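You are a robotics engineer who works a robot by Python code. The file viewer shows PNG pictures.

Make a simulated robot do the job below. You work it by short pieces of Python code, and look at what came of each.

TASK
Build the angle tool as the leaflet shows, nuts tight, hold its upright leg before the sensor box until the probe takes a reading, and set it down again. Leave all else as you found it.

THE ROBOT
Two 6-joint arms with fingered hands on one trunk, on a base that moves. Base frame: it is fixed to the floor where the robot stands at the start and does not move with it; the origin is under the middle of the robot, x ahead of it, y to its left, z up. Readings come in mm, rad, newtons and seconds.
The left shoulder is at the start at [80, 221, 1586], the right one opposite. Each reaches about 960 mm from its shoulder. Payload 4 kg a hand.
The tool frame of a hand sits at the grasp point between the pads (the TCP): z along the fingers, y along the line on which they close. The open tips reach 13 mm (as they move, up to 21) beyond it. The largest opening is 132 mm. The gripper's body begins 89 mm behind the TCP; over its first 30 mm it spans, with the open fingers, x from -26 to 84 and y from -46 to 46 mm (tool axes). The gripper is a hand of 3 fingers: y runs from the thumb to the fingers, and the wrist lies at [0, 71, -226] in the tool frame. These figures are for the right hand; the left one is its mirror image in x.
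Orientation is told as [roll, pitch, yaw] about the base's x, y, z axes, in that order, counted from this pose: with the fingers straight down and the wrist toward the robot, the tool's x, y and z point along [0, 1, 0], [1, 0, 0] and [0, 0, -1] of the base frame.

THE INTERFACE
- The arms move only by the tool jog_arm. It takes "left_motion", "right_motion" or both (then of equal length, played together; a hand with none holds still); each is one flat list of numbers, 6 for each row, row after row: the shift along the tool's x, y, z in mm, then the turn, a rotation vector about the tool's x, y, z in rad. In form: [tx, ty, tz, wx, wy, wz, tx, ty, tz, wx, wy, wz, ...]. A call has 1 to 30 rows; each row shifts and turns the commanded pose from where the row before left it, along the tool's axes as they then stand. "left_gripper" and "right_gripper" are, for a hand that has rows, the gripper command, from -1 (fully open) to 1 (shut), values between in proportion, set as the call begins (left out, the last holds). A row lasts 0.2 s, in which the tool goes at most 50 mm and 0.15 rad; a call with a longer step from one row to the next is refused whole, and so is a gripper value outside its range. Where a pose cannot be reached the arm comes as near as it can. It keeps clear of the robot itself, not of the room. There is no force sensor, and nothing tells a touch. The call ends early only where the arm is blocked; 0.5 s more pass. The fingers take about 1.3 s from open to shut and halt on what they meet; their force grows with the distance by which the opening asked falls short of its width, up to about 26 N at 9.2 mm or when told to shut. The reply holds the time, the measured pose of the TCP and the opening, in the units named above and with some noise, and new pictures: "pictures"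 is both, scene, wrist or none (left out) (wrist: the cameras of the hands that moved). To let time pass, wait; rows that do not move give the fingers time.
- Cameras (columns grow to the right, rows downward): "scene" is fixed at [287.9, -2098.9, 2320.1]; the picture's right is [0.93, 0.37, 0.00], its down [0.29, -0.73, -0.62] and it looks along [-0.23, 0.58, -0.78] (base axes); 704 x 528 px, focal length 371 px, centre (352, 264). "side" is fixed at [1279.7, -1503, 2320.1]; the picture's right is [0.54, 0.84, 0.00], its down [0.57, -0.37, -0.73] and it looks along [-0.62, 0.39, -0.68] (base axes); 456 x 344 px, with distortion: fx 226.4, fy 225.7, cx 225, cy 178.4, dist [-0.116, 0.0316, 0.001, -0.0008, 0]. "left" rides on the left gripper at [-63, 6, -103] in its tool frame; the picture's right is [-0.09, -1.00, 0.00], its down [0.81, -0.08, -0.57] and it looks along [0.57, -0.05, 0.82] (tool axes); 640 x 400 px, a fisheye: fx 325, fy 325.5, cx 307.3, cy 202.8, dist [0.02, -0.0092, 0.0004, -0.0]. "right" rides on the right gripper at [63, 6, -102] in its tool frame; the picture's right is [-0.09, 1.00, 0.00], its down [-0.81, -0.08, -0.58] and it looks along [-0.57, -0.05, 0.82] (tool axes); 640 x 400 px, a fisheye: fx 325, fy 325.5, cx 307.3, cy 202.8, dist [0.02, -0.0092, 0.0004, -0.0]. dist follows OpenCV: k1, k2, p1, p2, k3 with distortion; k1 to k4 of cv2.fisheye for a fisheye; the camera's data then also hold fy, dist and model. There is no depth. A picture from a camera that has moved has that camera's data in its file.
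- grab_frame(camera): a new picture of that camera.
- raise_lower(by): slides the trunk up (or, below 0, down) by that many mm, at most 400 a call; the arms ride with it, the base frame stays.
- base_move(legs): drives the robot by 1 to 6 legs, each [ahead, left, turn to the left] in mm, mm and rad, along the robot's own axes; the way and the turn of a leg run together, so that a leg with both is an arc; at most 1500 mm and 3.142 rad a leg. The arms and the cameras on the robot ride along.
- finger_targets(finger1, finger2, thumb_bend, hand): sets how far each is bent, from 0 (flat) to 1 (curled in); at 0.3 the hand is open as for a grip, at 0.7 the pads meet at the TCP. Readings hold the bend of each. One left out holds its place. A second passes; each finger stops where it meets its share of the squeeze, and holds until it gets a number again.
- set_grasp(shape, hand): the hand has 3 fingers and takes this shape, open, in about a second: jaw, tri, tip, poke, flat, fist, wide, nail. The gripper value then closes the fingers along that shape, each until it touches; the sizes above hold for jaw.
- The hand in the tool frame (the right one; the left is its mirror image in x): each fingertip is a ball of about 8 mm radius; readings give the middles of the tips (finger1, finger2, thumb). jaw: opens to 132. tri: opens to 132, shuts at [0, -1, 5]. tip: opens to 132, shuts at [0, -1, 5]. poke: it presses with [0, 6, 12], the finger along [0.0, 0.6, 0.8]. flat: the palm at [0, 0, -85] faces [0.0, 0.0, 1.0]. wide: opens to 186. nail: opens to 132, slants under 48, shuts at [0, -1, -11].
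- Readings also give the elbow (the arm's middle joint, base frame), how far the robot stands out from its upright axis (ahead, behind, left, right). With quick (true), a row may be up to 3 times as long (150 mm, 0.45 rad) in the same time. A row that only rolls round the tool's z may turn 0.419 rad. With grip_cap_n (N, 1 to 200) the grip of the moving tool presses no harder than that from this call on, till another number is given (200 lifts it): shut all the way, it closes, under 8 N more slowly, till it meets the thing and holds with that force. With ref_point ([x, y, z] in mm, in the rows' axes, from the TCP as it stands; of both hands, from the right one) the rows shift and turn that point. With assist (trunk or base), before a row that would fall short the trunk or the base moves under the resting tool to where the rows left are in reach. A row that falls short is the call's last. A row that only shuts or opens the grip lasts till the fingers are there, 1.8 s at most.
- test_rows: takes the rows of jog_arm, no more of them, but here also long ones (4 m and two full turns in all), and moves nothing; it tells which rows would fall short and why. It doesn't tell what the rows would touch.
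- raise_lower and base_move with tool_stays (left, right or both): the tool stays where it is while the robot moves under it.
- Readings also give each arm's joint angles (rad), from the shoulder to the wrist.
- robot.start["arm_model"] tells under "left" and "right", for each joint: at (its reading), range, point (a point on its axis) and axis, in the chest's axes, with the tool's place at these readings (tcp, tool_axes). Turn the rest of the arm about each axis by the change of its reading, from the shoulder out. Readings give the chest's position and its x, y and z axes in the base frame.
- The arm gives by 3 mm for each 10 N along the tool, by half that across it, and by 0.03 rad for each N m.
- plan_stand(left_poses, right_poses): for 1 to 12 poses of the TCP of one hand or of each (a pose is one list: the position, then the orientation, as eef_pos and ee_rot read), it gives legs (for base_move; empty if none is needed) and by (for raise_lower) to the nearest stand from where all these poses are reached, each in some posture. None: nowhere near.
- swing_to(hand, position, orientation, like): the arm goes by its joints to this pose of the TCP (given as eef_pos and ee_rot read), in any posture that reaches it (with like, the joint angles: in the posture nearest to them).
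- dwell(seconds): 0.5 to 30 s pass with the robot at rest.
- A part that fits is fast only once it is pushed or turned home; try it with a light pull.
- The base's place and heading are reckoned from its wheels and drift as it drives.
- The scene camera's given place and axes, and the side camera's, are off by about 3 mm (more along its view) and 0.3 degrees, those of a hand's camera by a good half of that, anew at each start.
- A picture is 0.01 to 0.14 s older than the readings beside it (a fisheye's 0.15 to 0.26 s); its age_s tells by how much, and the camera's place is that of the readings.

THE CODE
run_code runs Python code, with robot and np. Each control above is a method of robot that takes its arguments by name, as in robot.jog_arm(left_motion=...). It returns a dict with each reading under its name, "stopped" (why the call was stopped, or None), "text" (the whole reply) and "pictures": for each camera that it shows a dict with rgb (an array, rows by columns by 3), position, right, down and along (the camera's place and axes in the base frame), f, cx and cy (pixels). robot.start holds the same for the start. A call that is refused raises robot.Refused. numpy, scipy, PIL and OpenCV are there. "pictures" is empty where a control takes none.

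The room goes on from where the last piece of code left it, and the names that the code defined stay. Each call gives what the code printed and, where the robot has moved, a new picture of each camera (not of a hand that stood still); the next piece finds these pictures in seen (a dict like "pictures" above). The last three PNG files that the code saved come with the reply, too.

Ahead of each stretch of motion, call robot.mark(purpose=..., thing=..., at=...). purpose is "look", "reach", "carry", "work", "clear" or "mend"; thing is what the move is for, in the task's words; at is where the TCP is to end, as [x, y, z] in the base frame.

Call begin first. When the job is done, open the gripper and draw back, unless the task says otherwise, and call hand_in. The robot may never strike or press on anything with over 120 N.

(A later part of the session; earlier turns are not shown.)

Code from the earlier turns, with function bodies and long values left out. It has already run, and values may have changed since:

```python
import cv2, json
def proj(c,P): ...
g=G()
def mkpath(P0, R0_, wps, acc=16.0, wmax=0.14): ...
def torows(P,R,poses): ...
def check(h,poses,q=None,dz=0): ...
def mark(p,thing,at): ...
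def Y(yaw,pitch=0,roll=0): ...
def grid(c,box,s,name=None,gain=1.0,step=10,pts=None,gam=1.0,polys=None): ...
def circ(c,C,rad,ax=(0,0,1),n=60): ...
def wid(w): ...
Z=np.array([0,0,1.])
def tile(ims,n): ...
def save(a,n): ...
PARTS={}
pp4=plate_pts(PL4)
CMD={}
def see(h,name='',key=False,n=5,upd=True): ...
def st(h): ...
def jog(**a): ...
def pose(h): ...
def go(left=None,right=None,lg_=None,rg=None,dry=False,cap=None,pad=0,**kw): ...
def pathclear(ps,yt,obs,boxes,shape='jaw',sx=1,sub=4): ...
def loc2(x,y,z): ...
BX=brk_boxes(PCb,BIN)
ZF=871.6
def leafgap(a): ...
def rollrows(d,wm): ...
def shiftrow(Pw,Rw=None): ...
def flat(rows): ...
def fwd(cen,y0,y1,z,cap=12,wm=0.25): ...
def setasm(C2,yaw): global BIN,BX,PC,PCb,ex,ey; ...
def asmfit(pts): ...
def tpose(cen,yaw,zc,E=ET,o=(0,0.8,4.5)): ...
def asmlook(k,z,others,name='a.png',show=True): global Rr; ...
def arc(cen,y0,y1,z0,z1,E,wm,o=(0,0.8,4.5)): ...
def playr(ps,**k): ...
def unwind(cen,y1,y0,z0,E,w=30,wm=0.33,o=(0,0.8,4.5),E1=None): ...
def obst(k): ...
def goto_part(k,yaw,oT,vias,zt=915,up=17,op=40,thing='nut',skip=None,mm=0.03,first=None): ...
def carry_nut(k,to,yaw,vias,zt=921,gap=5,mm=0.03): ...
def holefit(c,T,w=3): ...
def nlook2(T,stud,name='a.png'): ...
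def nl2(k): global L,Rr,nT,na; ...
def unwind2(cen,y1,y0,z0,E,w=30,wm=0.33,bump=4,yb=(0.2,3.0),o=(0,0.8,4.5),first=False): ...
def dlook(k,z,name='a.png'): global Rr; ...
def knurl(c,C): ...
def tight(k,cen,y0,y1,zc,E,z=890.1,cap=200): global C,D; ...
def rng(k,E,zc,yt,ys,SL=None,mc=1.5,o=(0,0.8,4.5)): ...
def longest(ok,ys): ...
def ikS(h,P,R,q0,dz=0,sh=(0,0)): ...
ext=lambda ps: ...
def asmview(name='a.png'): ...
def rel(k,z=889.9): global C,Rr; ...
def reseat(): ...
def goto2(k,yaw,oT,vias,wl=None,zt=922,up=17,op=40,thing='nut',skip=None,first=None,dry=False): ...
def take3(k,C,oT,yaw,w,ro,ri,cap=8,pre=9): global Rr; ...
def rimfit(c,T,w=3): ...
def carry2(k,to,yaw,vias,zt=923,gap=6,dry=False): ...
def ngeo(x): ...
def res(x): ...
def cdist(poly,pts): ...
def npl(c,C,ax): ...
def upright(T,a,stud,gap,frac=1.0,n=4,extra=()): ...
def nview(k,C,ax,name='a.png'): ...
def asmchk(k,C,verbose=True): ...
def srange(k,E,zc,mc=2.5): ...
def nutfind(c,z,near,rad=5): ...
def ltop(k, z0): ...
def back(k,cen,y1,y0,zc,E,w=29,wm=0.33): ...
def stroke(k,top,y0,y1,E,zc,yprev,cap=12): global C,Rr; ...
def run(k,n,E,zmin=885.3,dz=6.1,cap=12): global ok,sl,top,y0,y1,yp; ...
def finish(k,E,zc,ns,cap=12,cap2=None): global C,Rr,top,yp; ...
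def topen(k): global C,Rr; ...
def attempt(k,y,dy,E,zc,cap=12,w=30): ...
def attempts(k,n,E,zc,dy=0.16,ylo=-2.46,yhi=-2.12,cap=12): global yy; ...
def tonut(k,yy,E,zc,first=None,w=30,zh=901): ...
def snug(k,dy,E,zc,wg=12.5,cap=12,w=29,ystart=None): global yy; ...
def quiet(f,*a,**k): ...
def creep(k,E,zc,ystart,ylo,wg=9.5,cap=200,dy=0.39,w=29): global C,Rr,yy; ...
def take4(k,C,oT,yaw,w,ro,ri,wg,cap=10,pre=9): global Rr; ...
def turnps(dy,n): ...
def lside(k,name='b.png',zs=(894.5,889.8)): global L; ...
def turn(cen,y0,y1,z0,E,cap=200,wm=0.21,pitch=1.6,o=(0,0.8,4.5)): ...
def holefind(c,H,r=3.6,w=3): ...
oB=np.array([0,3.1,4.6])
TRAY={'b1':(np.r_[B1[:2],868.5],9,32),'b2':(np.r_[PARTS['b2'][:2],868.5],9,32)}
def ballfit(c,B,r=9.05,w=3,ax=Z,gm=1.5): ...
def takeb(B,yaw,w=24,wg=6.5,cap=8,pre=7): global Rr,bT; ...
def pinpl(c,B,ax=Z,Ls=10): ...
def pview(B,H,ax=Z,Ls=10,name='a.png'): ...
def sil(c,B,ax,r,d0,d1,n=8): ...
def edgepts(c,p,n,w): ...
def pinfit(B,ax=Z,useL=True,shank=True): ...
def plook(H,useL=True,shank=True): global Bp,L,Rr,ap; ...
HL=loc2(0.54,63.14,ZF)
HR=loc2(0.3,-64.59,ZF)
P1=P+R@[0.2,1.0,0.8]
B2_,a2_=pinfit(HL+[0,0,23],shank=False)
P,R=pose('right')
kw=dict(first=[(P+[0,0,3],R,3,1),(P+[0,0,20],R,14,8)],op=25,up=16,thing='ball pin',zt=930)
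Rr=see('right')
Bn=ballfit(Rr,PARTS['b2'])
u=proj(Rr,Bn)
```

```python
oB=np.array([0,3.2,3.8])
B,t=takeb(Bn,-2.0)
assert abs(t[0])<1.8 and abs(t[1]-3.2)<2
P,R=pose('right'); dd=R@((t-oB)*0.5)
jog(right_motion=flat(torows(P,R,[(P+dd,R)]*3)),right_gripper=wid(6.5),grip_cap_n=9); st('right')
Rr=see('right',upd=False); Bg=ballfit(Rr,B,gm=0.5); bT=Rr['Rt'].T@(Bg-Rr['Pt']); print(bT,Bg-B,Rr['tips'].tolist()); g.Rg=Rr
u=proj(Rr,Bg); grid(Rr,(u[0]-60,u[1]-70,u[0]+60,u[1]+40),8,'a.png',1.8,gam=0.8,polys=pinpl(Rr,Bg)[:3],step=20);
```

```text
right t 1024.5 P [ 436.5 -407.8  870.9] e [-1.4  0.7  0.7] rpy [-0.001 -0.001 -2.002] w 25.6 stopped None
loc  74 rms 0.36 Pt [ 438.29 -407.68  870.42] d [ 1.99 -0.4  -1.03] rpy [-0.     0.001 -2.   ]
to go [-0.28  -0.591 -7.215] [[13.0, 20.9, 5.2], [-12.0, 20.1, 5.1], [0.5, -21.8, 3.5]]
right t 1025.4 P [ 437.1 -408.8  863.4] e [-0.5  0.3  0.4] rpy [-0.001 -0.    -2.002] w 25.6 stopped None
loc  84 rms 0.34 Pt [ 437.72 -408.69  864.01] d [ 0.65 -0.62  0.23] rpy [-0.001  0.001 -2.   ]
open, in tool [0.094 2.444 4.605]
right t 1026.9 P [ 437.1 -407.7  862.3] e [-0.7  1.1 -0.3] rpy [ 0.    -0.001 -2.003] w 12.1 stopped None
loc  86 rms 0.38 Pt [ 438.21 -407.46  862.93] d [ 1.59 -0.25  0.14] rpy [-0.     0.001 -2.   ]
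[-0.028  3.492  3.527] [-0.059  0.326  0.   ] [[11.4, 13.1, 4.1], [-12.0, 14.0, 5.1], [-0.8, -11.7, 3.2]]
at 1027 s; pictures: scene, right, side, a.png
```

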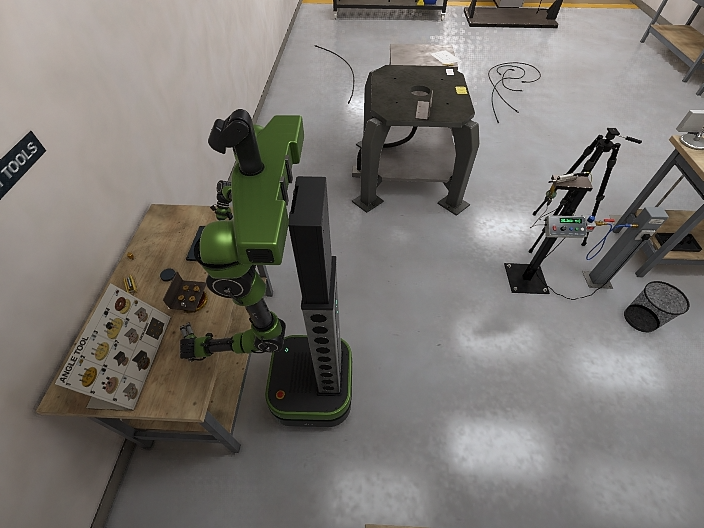

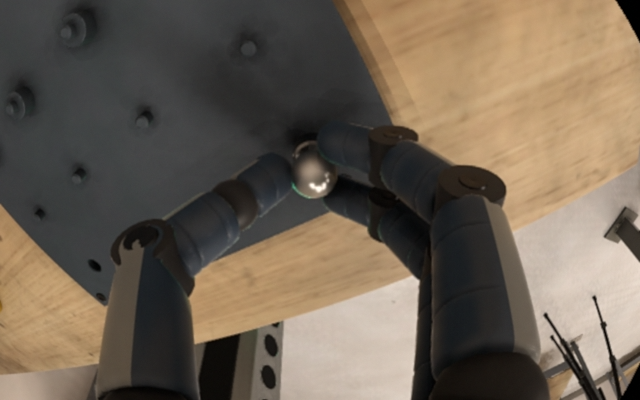

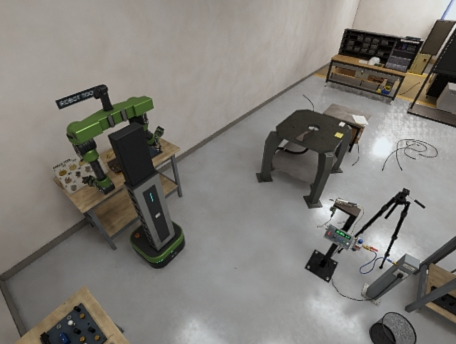

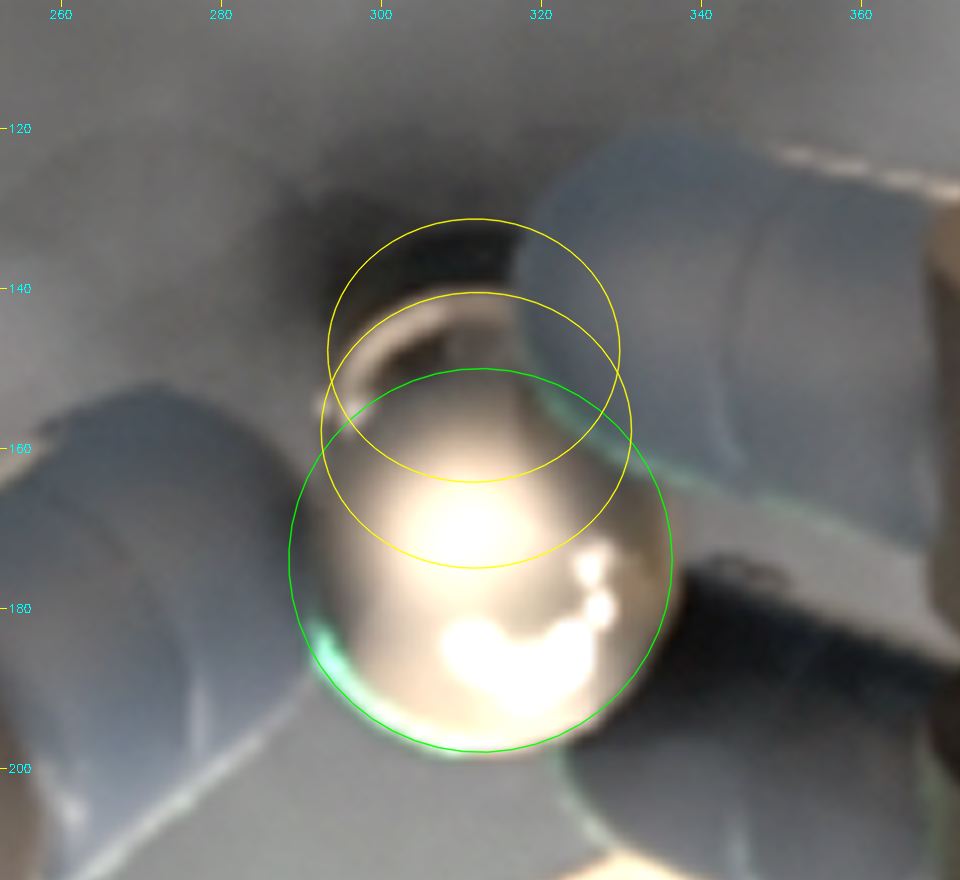

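```python
P,R=pose('right'); CMD['right']=(P+0.5*(Rr['Pt']-P),R,0.); P,R=pose('right'); TRAY.pop('b2')
bT=np.array([0,3.6,3.4]); Re=Y(-1.69); Pe=HR+[0,0,32.2+14]-Re@bT
w=[(P+[0,0,16],R,5,4),(np.array([P[0]+5,P[1]+30,915]),R,32,25),(np.r_[Pe[:2]+[-8,-40],928],Re,45,22),(Pe+[0,0,3],Re,14,3),(Pe,Re,6)]
ps=mkpath(P,R,w); ck=check('right',ps); pc=pathclear(ps,15,{**obst(None),**TRAY},BX)
print(len(ps),ck,min(pc),[(p+r@(bT+[0,0,33])).round(0).tolist() for p,r in ps])
assert ck['margin']>0.05 and min(pc)[0]>5
mark('carry','ball pin',Pe-[0,0,24]); go(right=w,pad=2)
Rr=see('right',upd=False)
C=nutfind(Rr,889.7,pp4['sc']); A=asmchk('sc',C); setasm(*A); HR=loc2(0.3,-64.59,ZF); HL=loc2(0.54,63.14,ZF)
Bp,ap=pinfit(Rr['Pt']+Rr['Rt']@bT,useL=False); print(Bp-HR,ap,'tip',Bp-32.2*ap-HR,'tool',Rr['Rt'].T@(Bp-Rr['Pt']),Rr['tips'].tolist(),Rr['Pt']-CMD['right'][0])
def pviewR(B,H,ax=Z,name='a.png'):
    u=proj(Rr,B); br=(u[0]-45,u[1]-75,u[0]+45,u[1]+35)
    save(tile([grid(Rr,br,8,None,1.9,gam=0.8,step=10),grid(Rr,br,8,None,1.9,gam=0.8,step=10,polys=pinpl(Rr,B,ax,9.6)+[(circ(Rr,H,3.65),(0,255,255))])],2),name)
pviewR(Bp,HR,ap)
```

```text
15 {'margin': np.float64(0.14), 'err': np.float64(0.0), 'dq': np.float64(0.14), 'q': array([ 0.05,  0.12,  0.  ,  1.58,  0.7 , -1.63,  1.71])} (21.7, 'sc') [[437.0, -411.0, 831.0], [437.0, -411.0, 836.0], [437.0, -410.0, 844.0], [439.0, -396.0, 860.0], [445.0, -367.0, 879.0], [453.0, -323.0, 881.0], [462.0, -280.0, 883.0], [471.0, -236.0, 885.0], [480.0, -192.0, 887.0], [489.0, -149.0, 888.0], [498.0, -105.0, 890.0], [505.0, -70.0, 891.0], [509.0, -51.0, 890.0], [511.0, -37.0, 888.0], [513.0, -31.0, 885.0]]
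right t 1031.2 P [512.4 -26.  922.7] e [-0.8  1.2  1.5] rpy [ 0.     0.001 -1.691] w 11.3 stopped None
loc  189 rms 0.26 Pt [513.39 -25.79 922.32] d [ 0.91 -0.56 -0.96] rpy [ 0.001  0.002 -1.689]
   asm [518.5  33.3  -8.1] ['sc', 'sb'] res 0.0
[-0.204  1.542 47.311] [ 0.009 -0.018  1.   ] tip [-0.506  2.134 15.118] tool [0.38  3.754 3.401] [[12.1, 12.5, 4.6], [-12.4, 12.6, 5.0], [-0.8, -11.7, 3.2]] [0.207 1.36  1.118]
at 1031 s; pictures: scene, right, side, a.png
```

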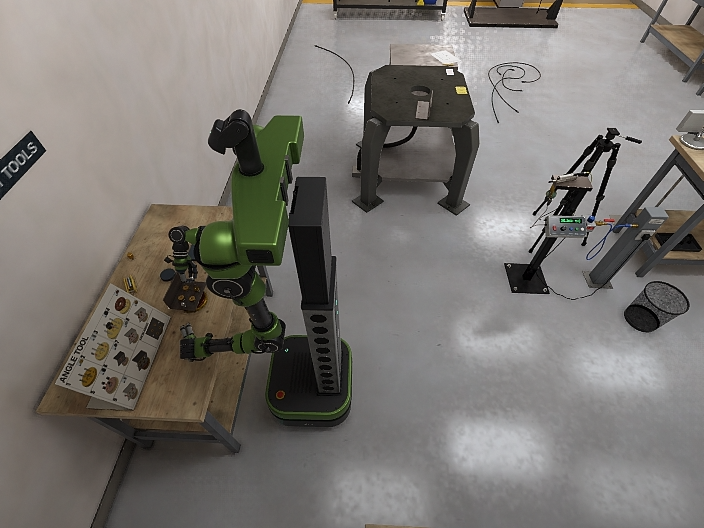

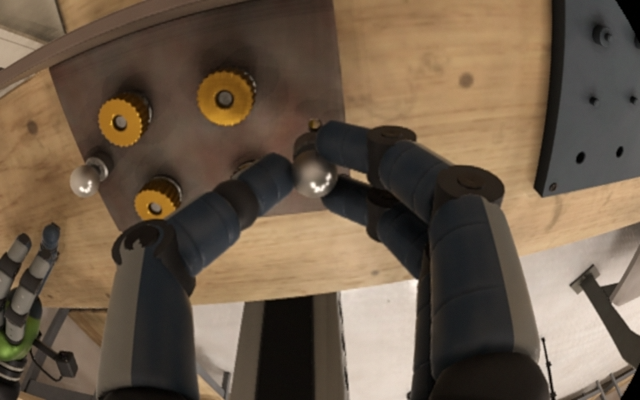

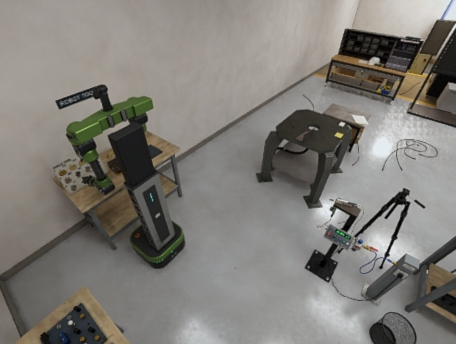

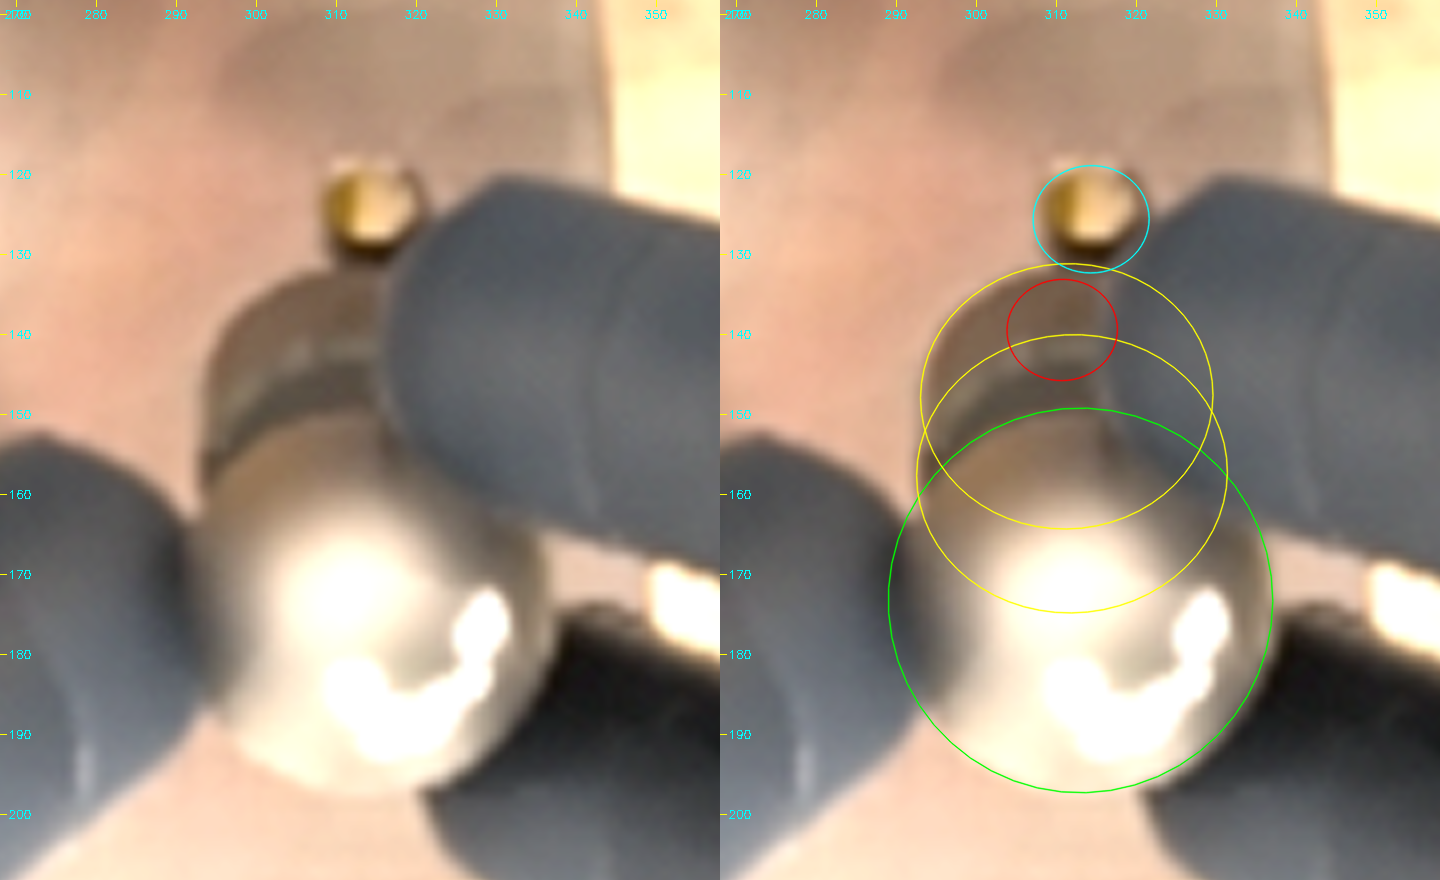

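```python
bT=np.array([0.35,3.75,3.4]); P,R=pose('right'); d=np.array([0.3,-1.1,-13.0])
playr([(P+[d[0]*0.6,d[1]*0.6,-3],R),(P+[d[0],d[1],-8],R),(P+[d[0],d[1],d[2]+1],R),(P+d,R),(P+d,R)])
def plookR(H):
    global Rr,Bp,ap
    Rr=see('right',upd=False); B0=Rr['Pt']+Rr['Rt']@bT
    Bp,ap=pinfit(B0,useL=False); print('rigid',(B0-H).round(2),'ball',(Bp-H).round(2),ap.round(3),'tip',(Bp-32.2*ap-H).round(2),'tool',(Rr['Rt'].T@(Bp-Rr['Pt'])).round(2),'arm err',(Rr['Pt']-CMD['right'][0]).round(2),Rr['tips'].tolist())
    C=nutfind(Rr,889.7,pp4['sc']); print('sc',(C-pp4['sc']).round(2)); pviewR(Bp,H,ap)
plookR(HR)
```

```text
t 1032.3 e [ 0.6 -1.1  0.3] rot err [ 0.001  0.001 -0.001] [12.5, 12.6, -11.7] None
loc  183 rms 0.25 Pt [513.49 -29.11 908.41] d [-0.6   0.11 -0.15] rpy [-0.001  0.002 -1.689]
rigid [-0.15 -1.77 33.4 ] ball [-0.05 -1.59 33.4 ] [ 0.018 -0.022  1.   ] tip [-0.63 -0.9   1.22] tool [0.42 3.57 3.4 ] arm err [ 0.   -0.86  0.21] [[12.1, 12.5, 4.6], [-12.4, 12.6, 5.0], [-0.8, -11.7, 3.2]]
sc [ 0.19 -0.26  1.62]
at 1032 s; pictures: scene, right, side, a.png
```

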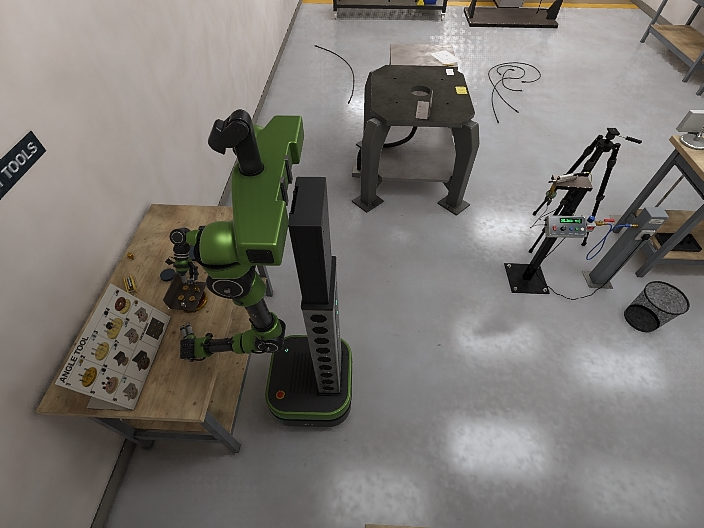

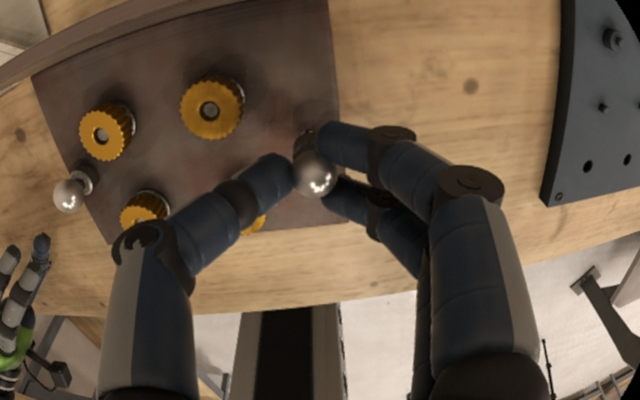

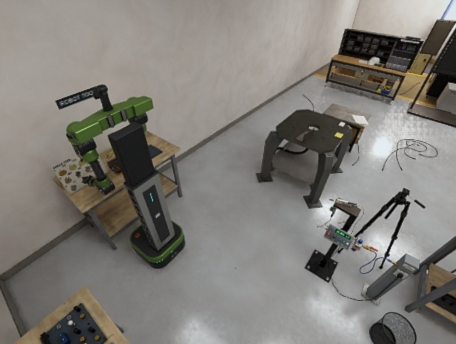

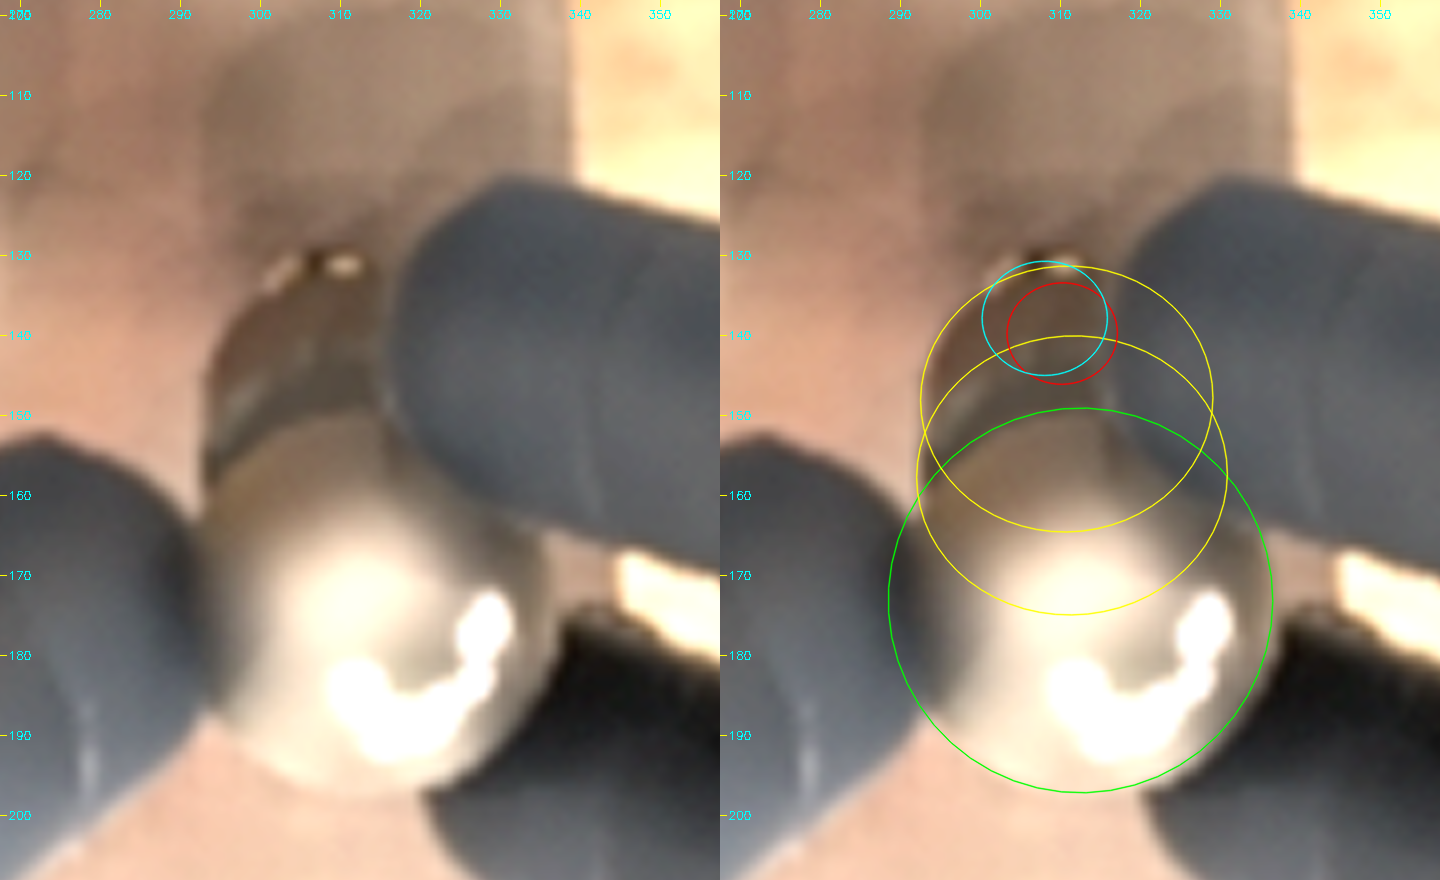

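```python
P,R=pose('right'); d=np.array([0.5,0.6,-0.5])
playr([(P+d,R),(P+d,R)]); plookR(HR)
```

```text
t 1032.8 e [-1.  -0.9 -0.4] rot err [-0.001 -0.002  0.001] [12.5, 12.6, -11.7] None
loc  173 rms 0.27 Pt [514.28 -28.24 907.87] d [ 1.6  -0.03  0.27] rpy [ 0.002  0.001 -1.688]
rigid [ 0.66 -0.91 32.86] ball [ 0.79 -0.71 32.86] [ 0.003 -0.01   1.   ] tip [ 0.7  -0.38  0.67] tool [0.46 3.54 3.4 ] arm err [ 0.29 -0.59  0.17] [[12.1, 12.5, 4.6], [-12.4, 12.6, 5.0], [-0.8, -11.7, 3.2]]
sc [-0.07  0.32  1.62]
at 1033 s; pictures: scene, side, a.png
```

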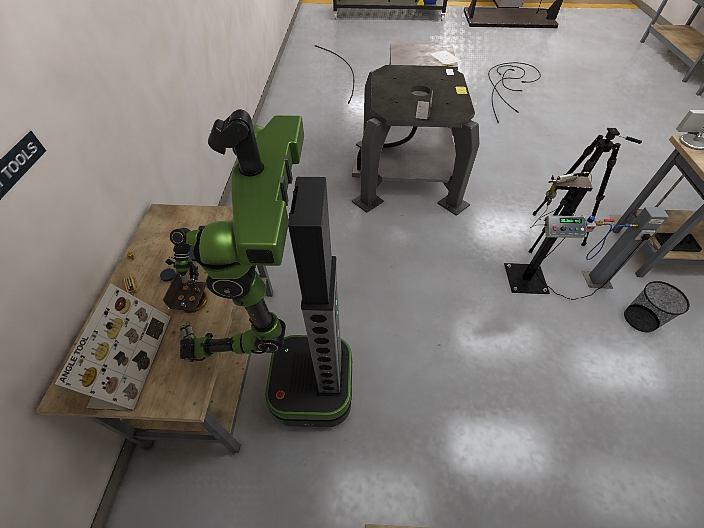

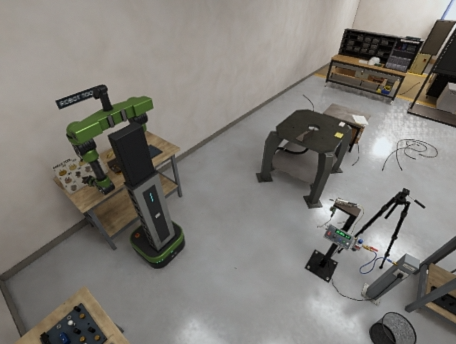

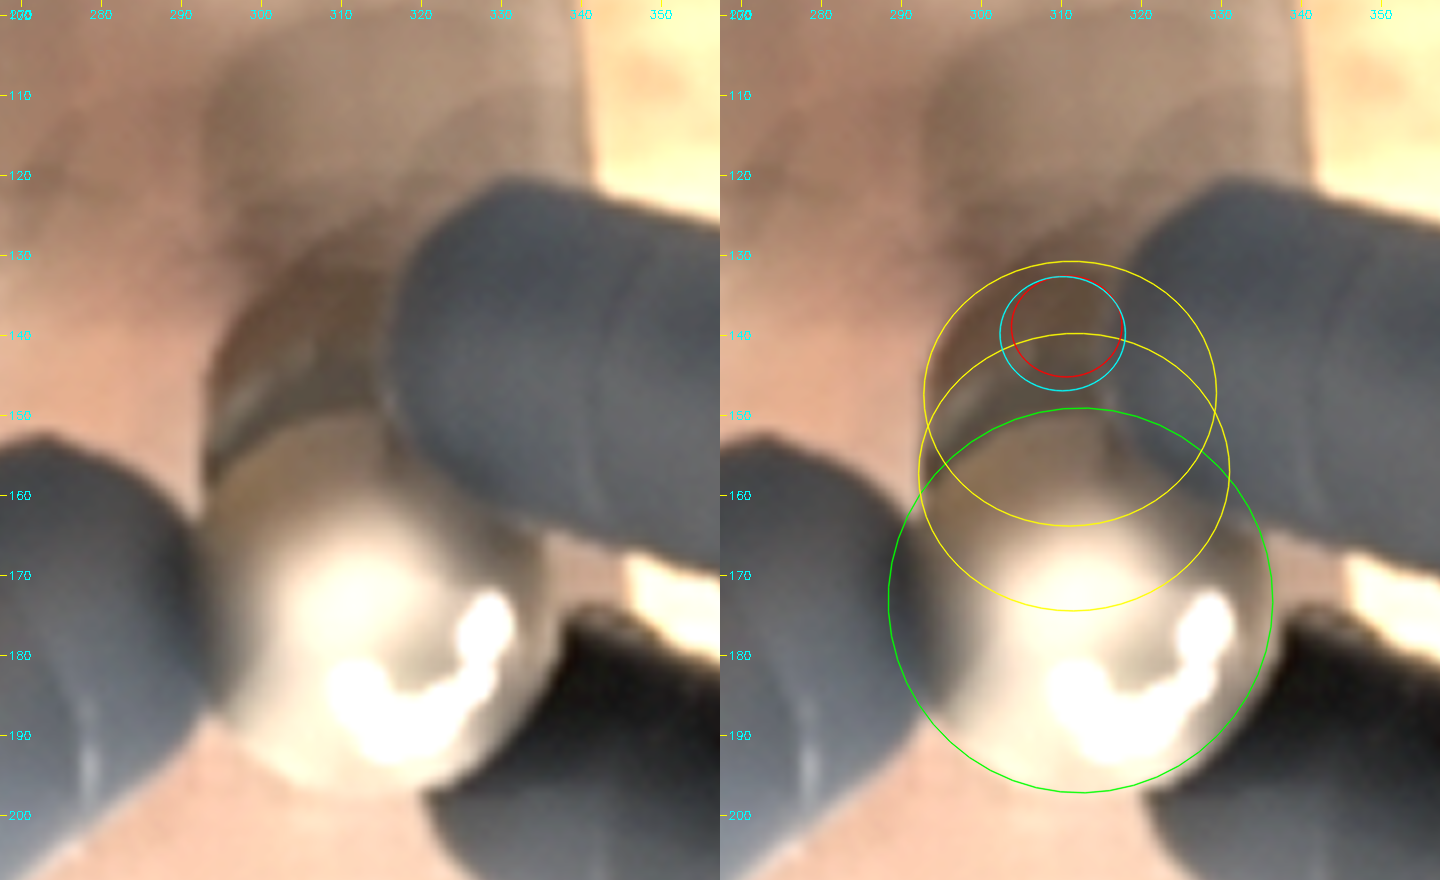

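```python
P,R=pose('right'); d=np.array([-0.2,0.3,0])
playr([(P+d+[0,0,z],R) for z in (-0.7,-1.8,-3.0,-4.2,-5.2)])
Rr=see('right',upd=False); print(Rr['tips'].tolist(),Rr['Pt']-CMD['right'][0])
C=nutfind(Rr,889.7,pp4['sc']); A=asmchk('sc',C); setasm(*A); HR=loc2(0.3,-64.59,ZF); HL=loc2(0.54,63.14,ZF)
pviewR(HR+[0,0,22.1],HR)
```

```text
t 1034.3 e [-0.7  0.7  0.8] rot err [ 0.002  0.001 -0.001] [9.2, 5.3, -7.1] None
loc  198 rms 0.31 Pt [514.05 -27.47 903.44] d [ 1.34 -1.71 -0.17] rpy [-0.001  0.003 -1.689]
[[11.7, 9.2, 3.3], [-12.0, 5.3, 1.7], [0.0, -7.1, 1.3]] [ 0.265 -0.127  0.941]
   asm [518.5  32.5  -7.9] ['sc', 'sb'] res 0.1
at 1034 s; pictures: scene, right, side, a.png
```

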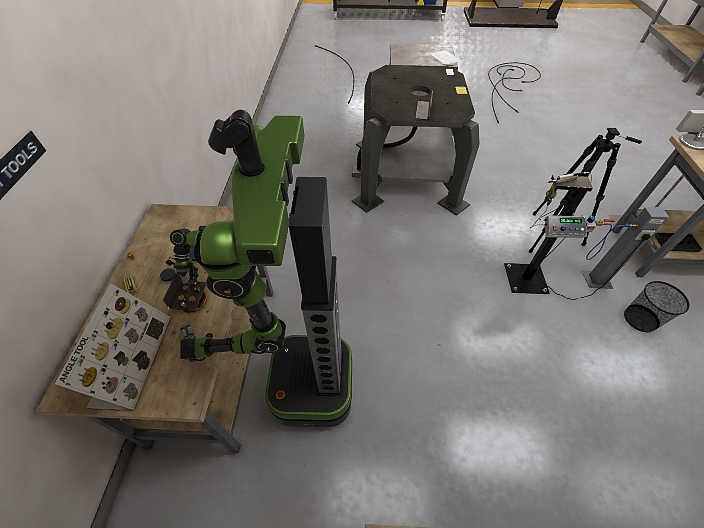

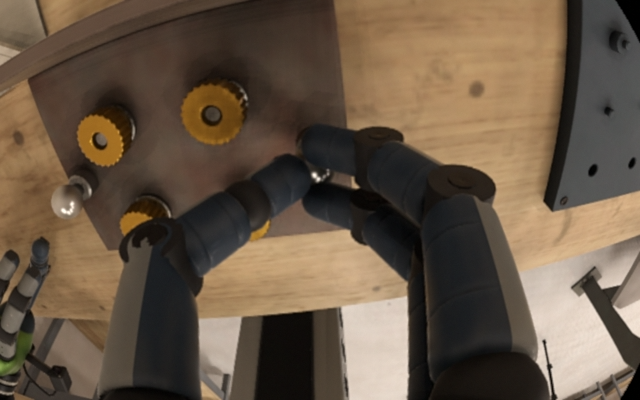

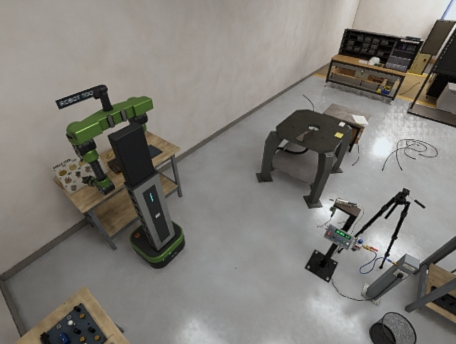

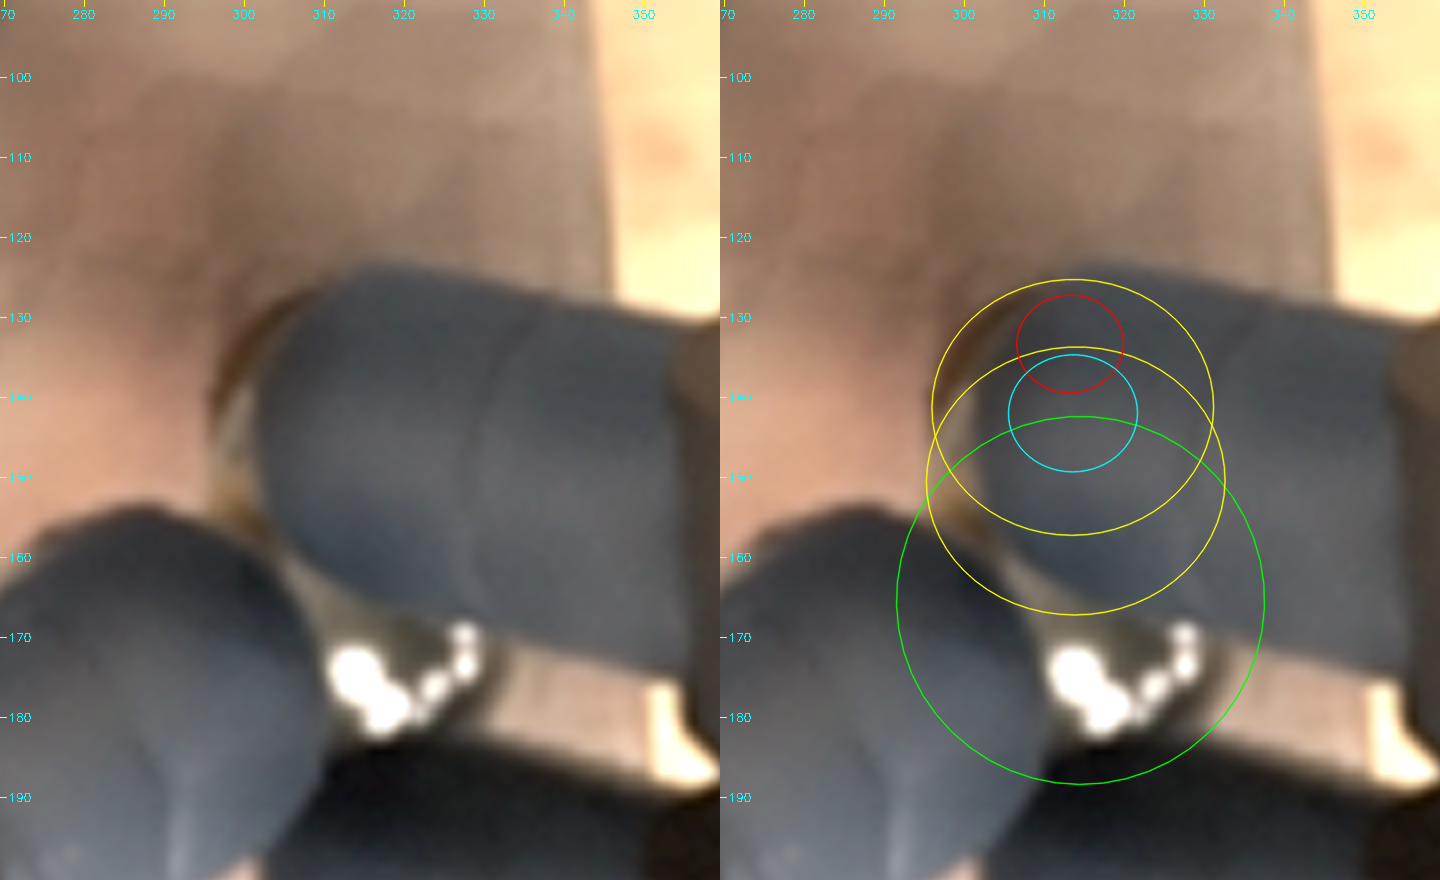

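```python
P,R=pose('right'); Pg=HR+[0,0,22.05]-Rr['Rt']@np.array([0,3.3,3.8]); d=Pg-Rr['Pt']; print(d); mark('work','ball pin',Pg)
playr([(P+[0,0,0.5],R),(P+[d[0],d[1],0],R),(P+[d[0],d[1],d[2]*0.6],R),(P+d,R),(P+d,R)],right_gripper=wid(24))
Rr=see('right',upd=False); Bp,ap=pinfit(HR+[0,0,22.05],useL=False); t=Rr['Rt'].T@(Bp-Rr['Pt']); print(Bp-HR,ap,'in tool',t,Rr['Pt']-CMD['right'][0]); pviewR(HR+[0,0,22.05],HR)
```

```text
[ 0.061 -1.152 -5.979]
  t 1036.1 e [-0.1 -0.8  1.1] rot err [-0.     0.001 -0.   ] [20.3, 19.6, -21.5] None
loc  155 rms 0.30 Pt [514.49 -29.43 897.34] d [ 1.11 -0.53 -0.71] rpy [ 0.     0.001 -1.688]
[ 0.234  0.077 22.045] [ 0.009 -0.006  1.   ] in tool [-0.248  2.435  3.688] [ 0.64  -0.93   0.817]
at 1036 s; pictures: scene, right, side, a.png
```

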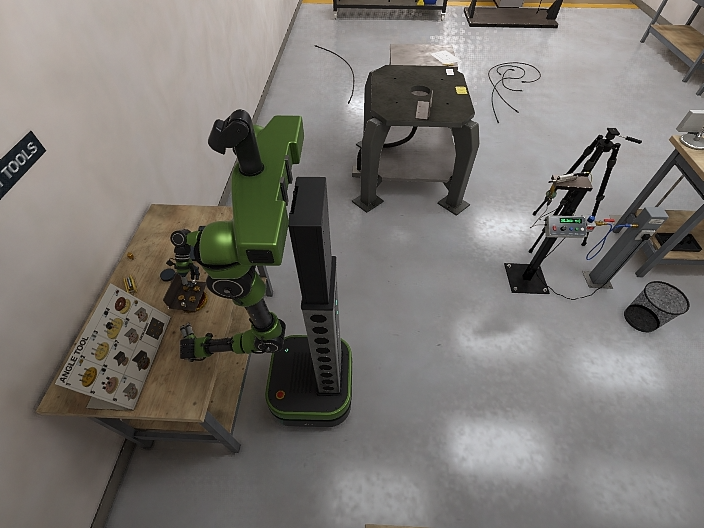

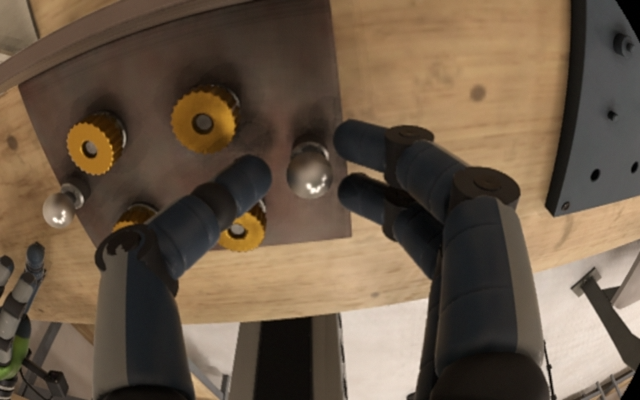

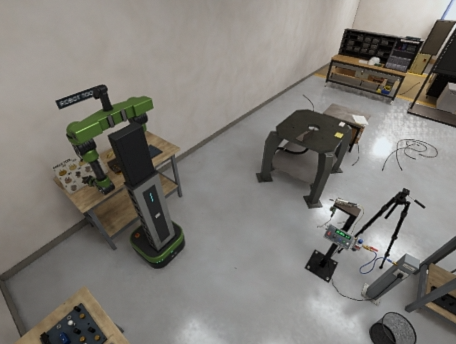

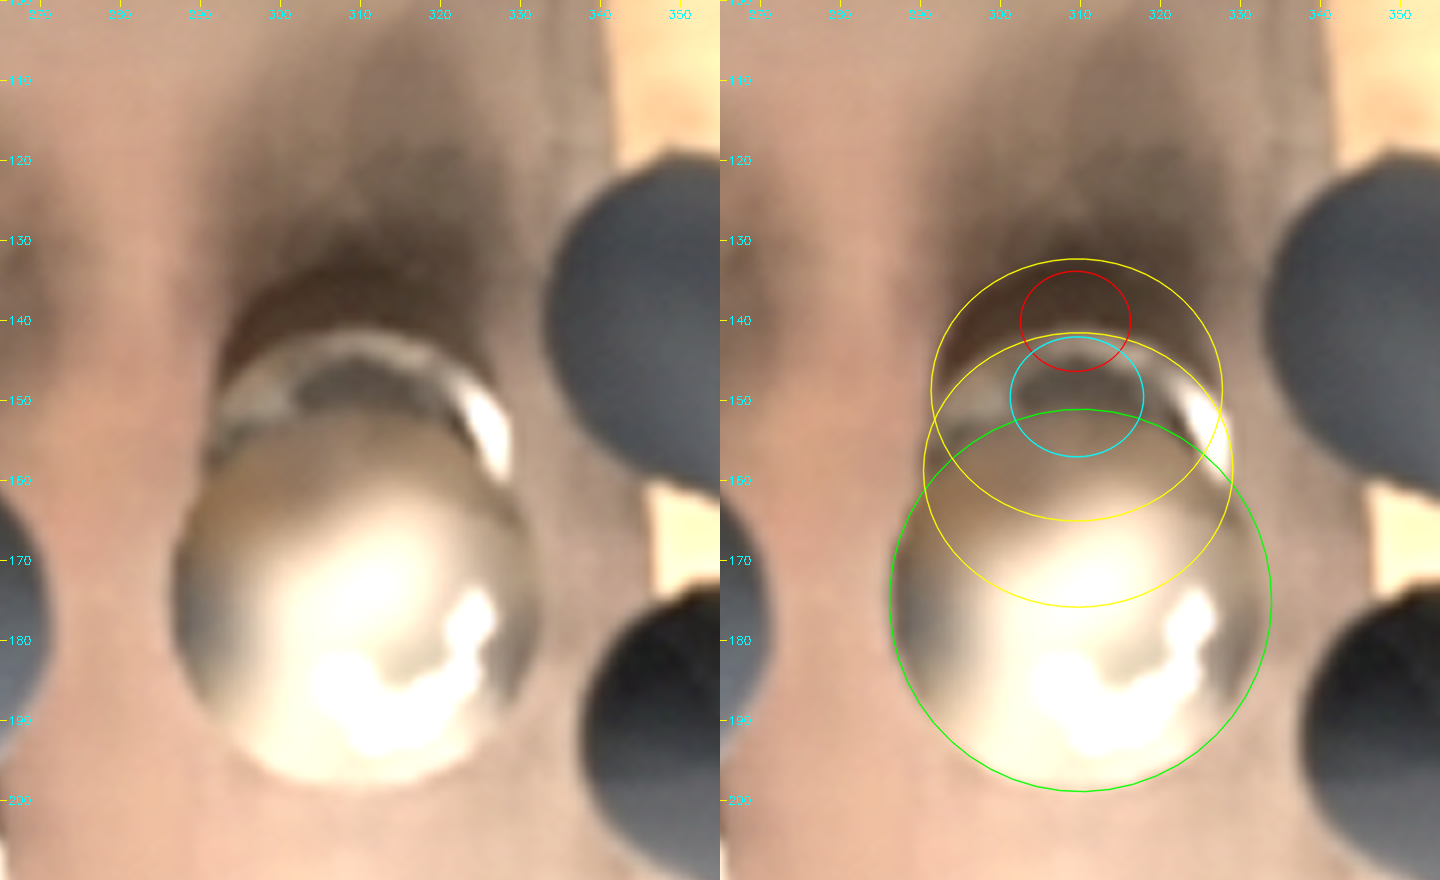

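```python
P,R=pose('right'); P1=P+R@[0,-0.4,0]; z0=Rr['Pt'][2]
playr([(P1,R)]*3+[(P1+[0,0,z],R) for z in (1.4,3.0,4.6)],right_gripper=wid(7.5),grip_cap_n=8)
Rr=see('right',upd=False); print('hand rose',Rr['Pt'][2]-z0,Rr['tips'].tolist(),Rr['Pt']-CMD['right'][0])
u=proj(Rr,HR+[0,0,22.05]); br=(u[0]-45,u[1]-75,u[0]+45,u[1]+35)
save(tile([grid(Rr,br,8,None,1.9,gam=0.8,step=10,polys=pinpl(Rr,HR+[0,0,22.05+dz])[:3]) for dz in (0,Rr['Pt'][2]-z0)],2),'a.png')
```

```text
t 1038.5 e [-0.3 -0.4  2.2] rot err [ 0.003 -0.003 -0.002] [9.0, 7.0, -8.0] None
loc  182 rms 0.30 Pt [513.66 -28.94 902.26] d [ 0.57 -0.17 -1.55] rpy [ 0.002  0.004 -1.689]
hand rose 4.927561990751997 [[11.6, 9.0, 3.0], [-12.3, 7.0, 3.0], [-0.1, -8.0, 0.6]] [-0.234 -0.842  1.144]
at 1040 s; pictures: scene, right, side, a.png
```

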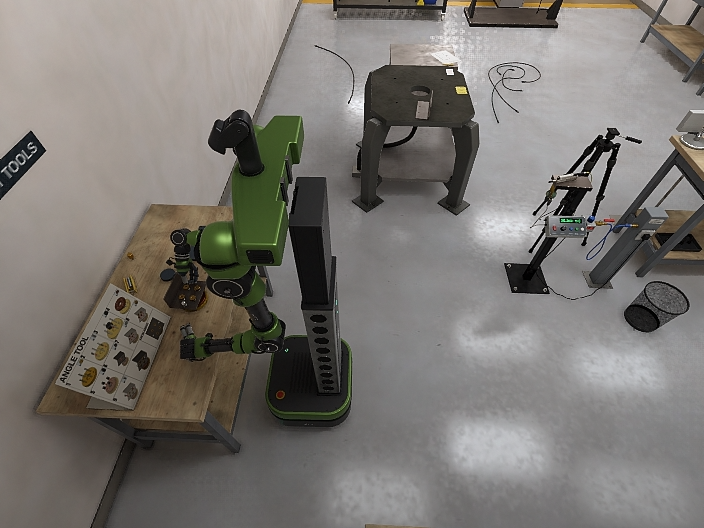

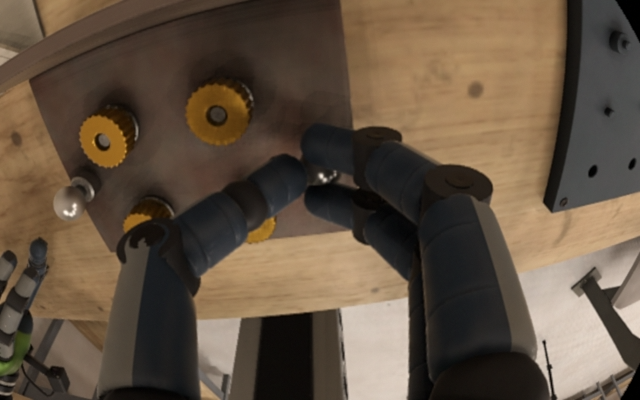

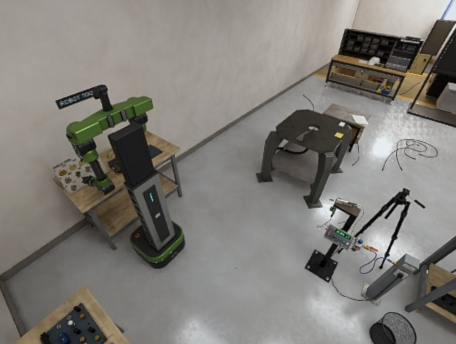

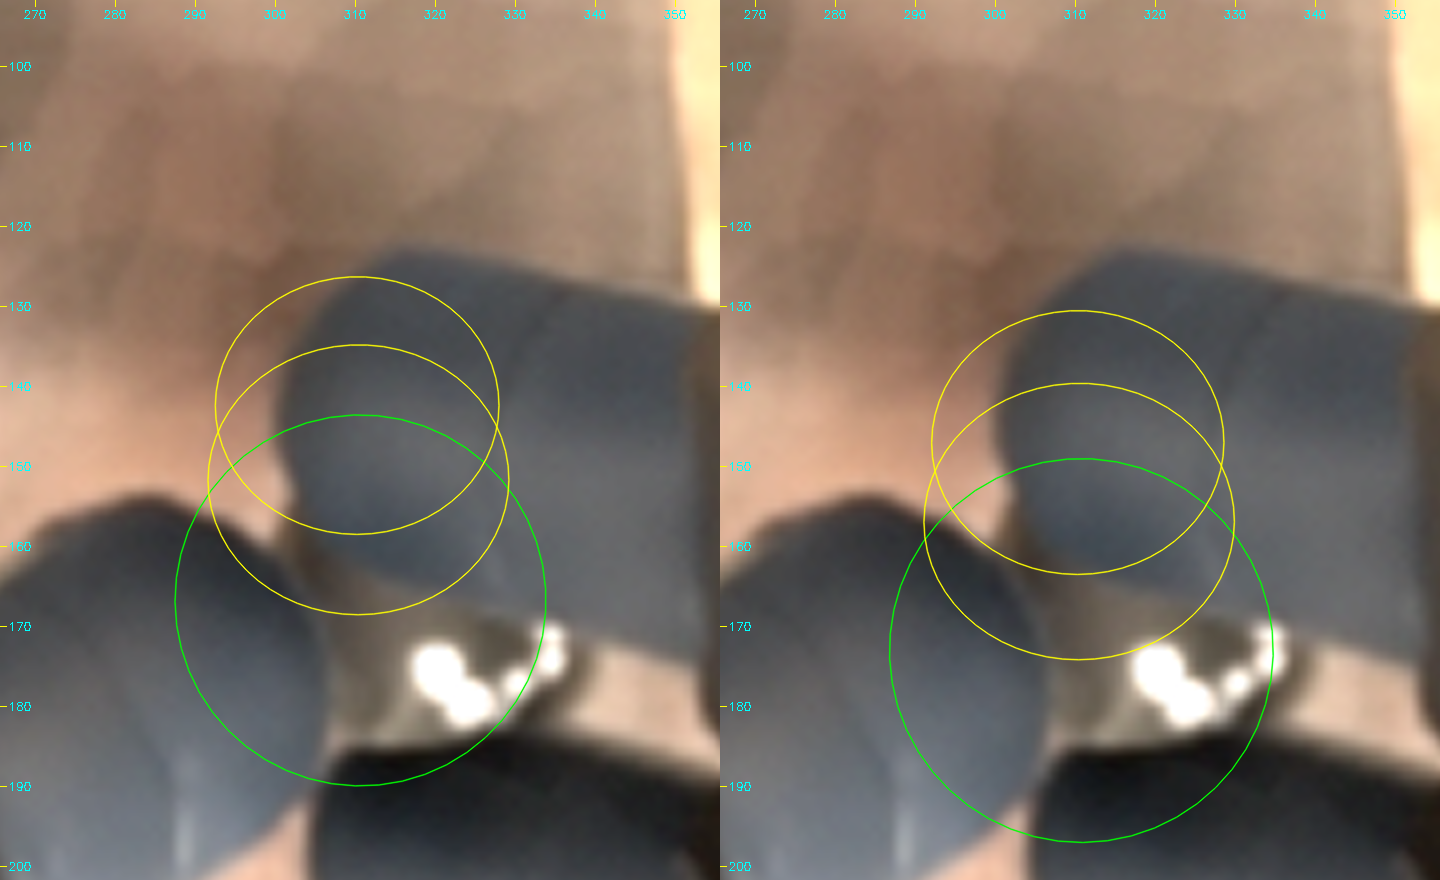

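```python
def avg(cam,n=12):
    ims=[]
    for i in range(n):
        r=robot.grab_frame(camera=cam); c=r['pictures'][cam]; ims.append(c['rgb'].astype(np.float32))
    c=dict(c); c['rgb']=np.mean(ims,0); return c
Sc=avg('scene',10); Sd=avg('side',10)
def zoom(c,box,s,name=None,gain=1.0,gam=1.0,sharp=0.0):
    x0,y0,x1,y1=box; im=c['rgb'][y0:y1,x0:x1].astype(np.float32); im=cv2.resize(im,None,fx=s,fy=s,interpolation=cv2.INTER_LANCZOS4)
    if sharp: im=im+sharp*(im-cv2.GaussianBlur(im,(0,0),s*0.9))
    im=np.clip((np.clip(im,0,255)/255)**gam*255*gain,0,255).astype(np.uint8)
    if name: save(im,name)
    return im
zoom(Sc,(520,160,650,270),11,'a.png',1.15,0.85,0.4); zoom(Sd,(315,190,400,275),12,'b.png',1.15,0.85,0.4);
```

```text
at 1040 s; pictures: a.png, b.png
```

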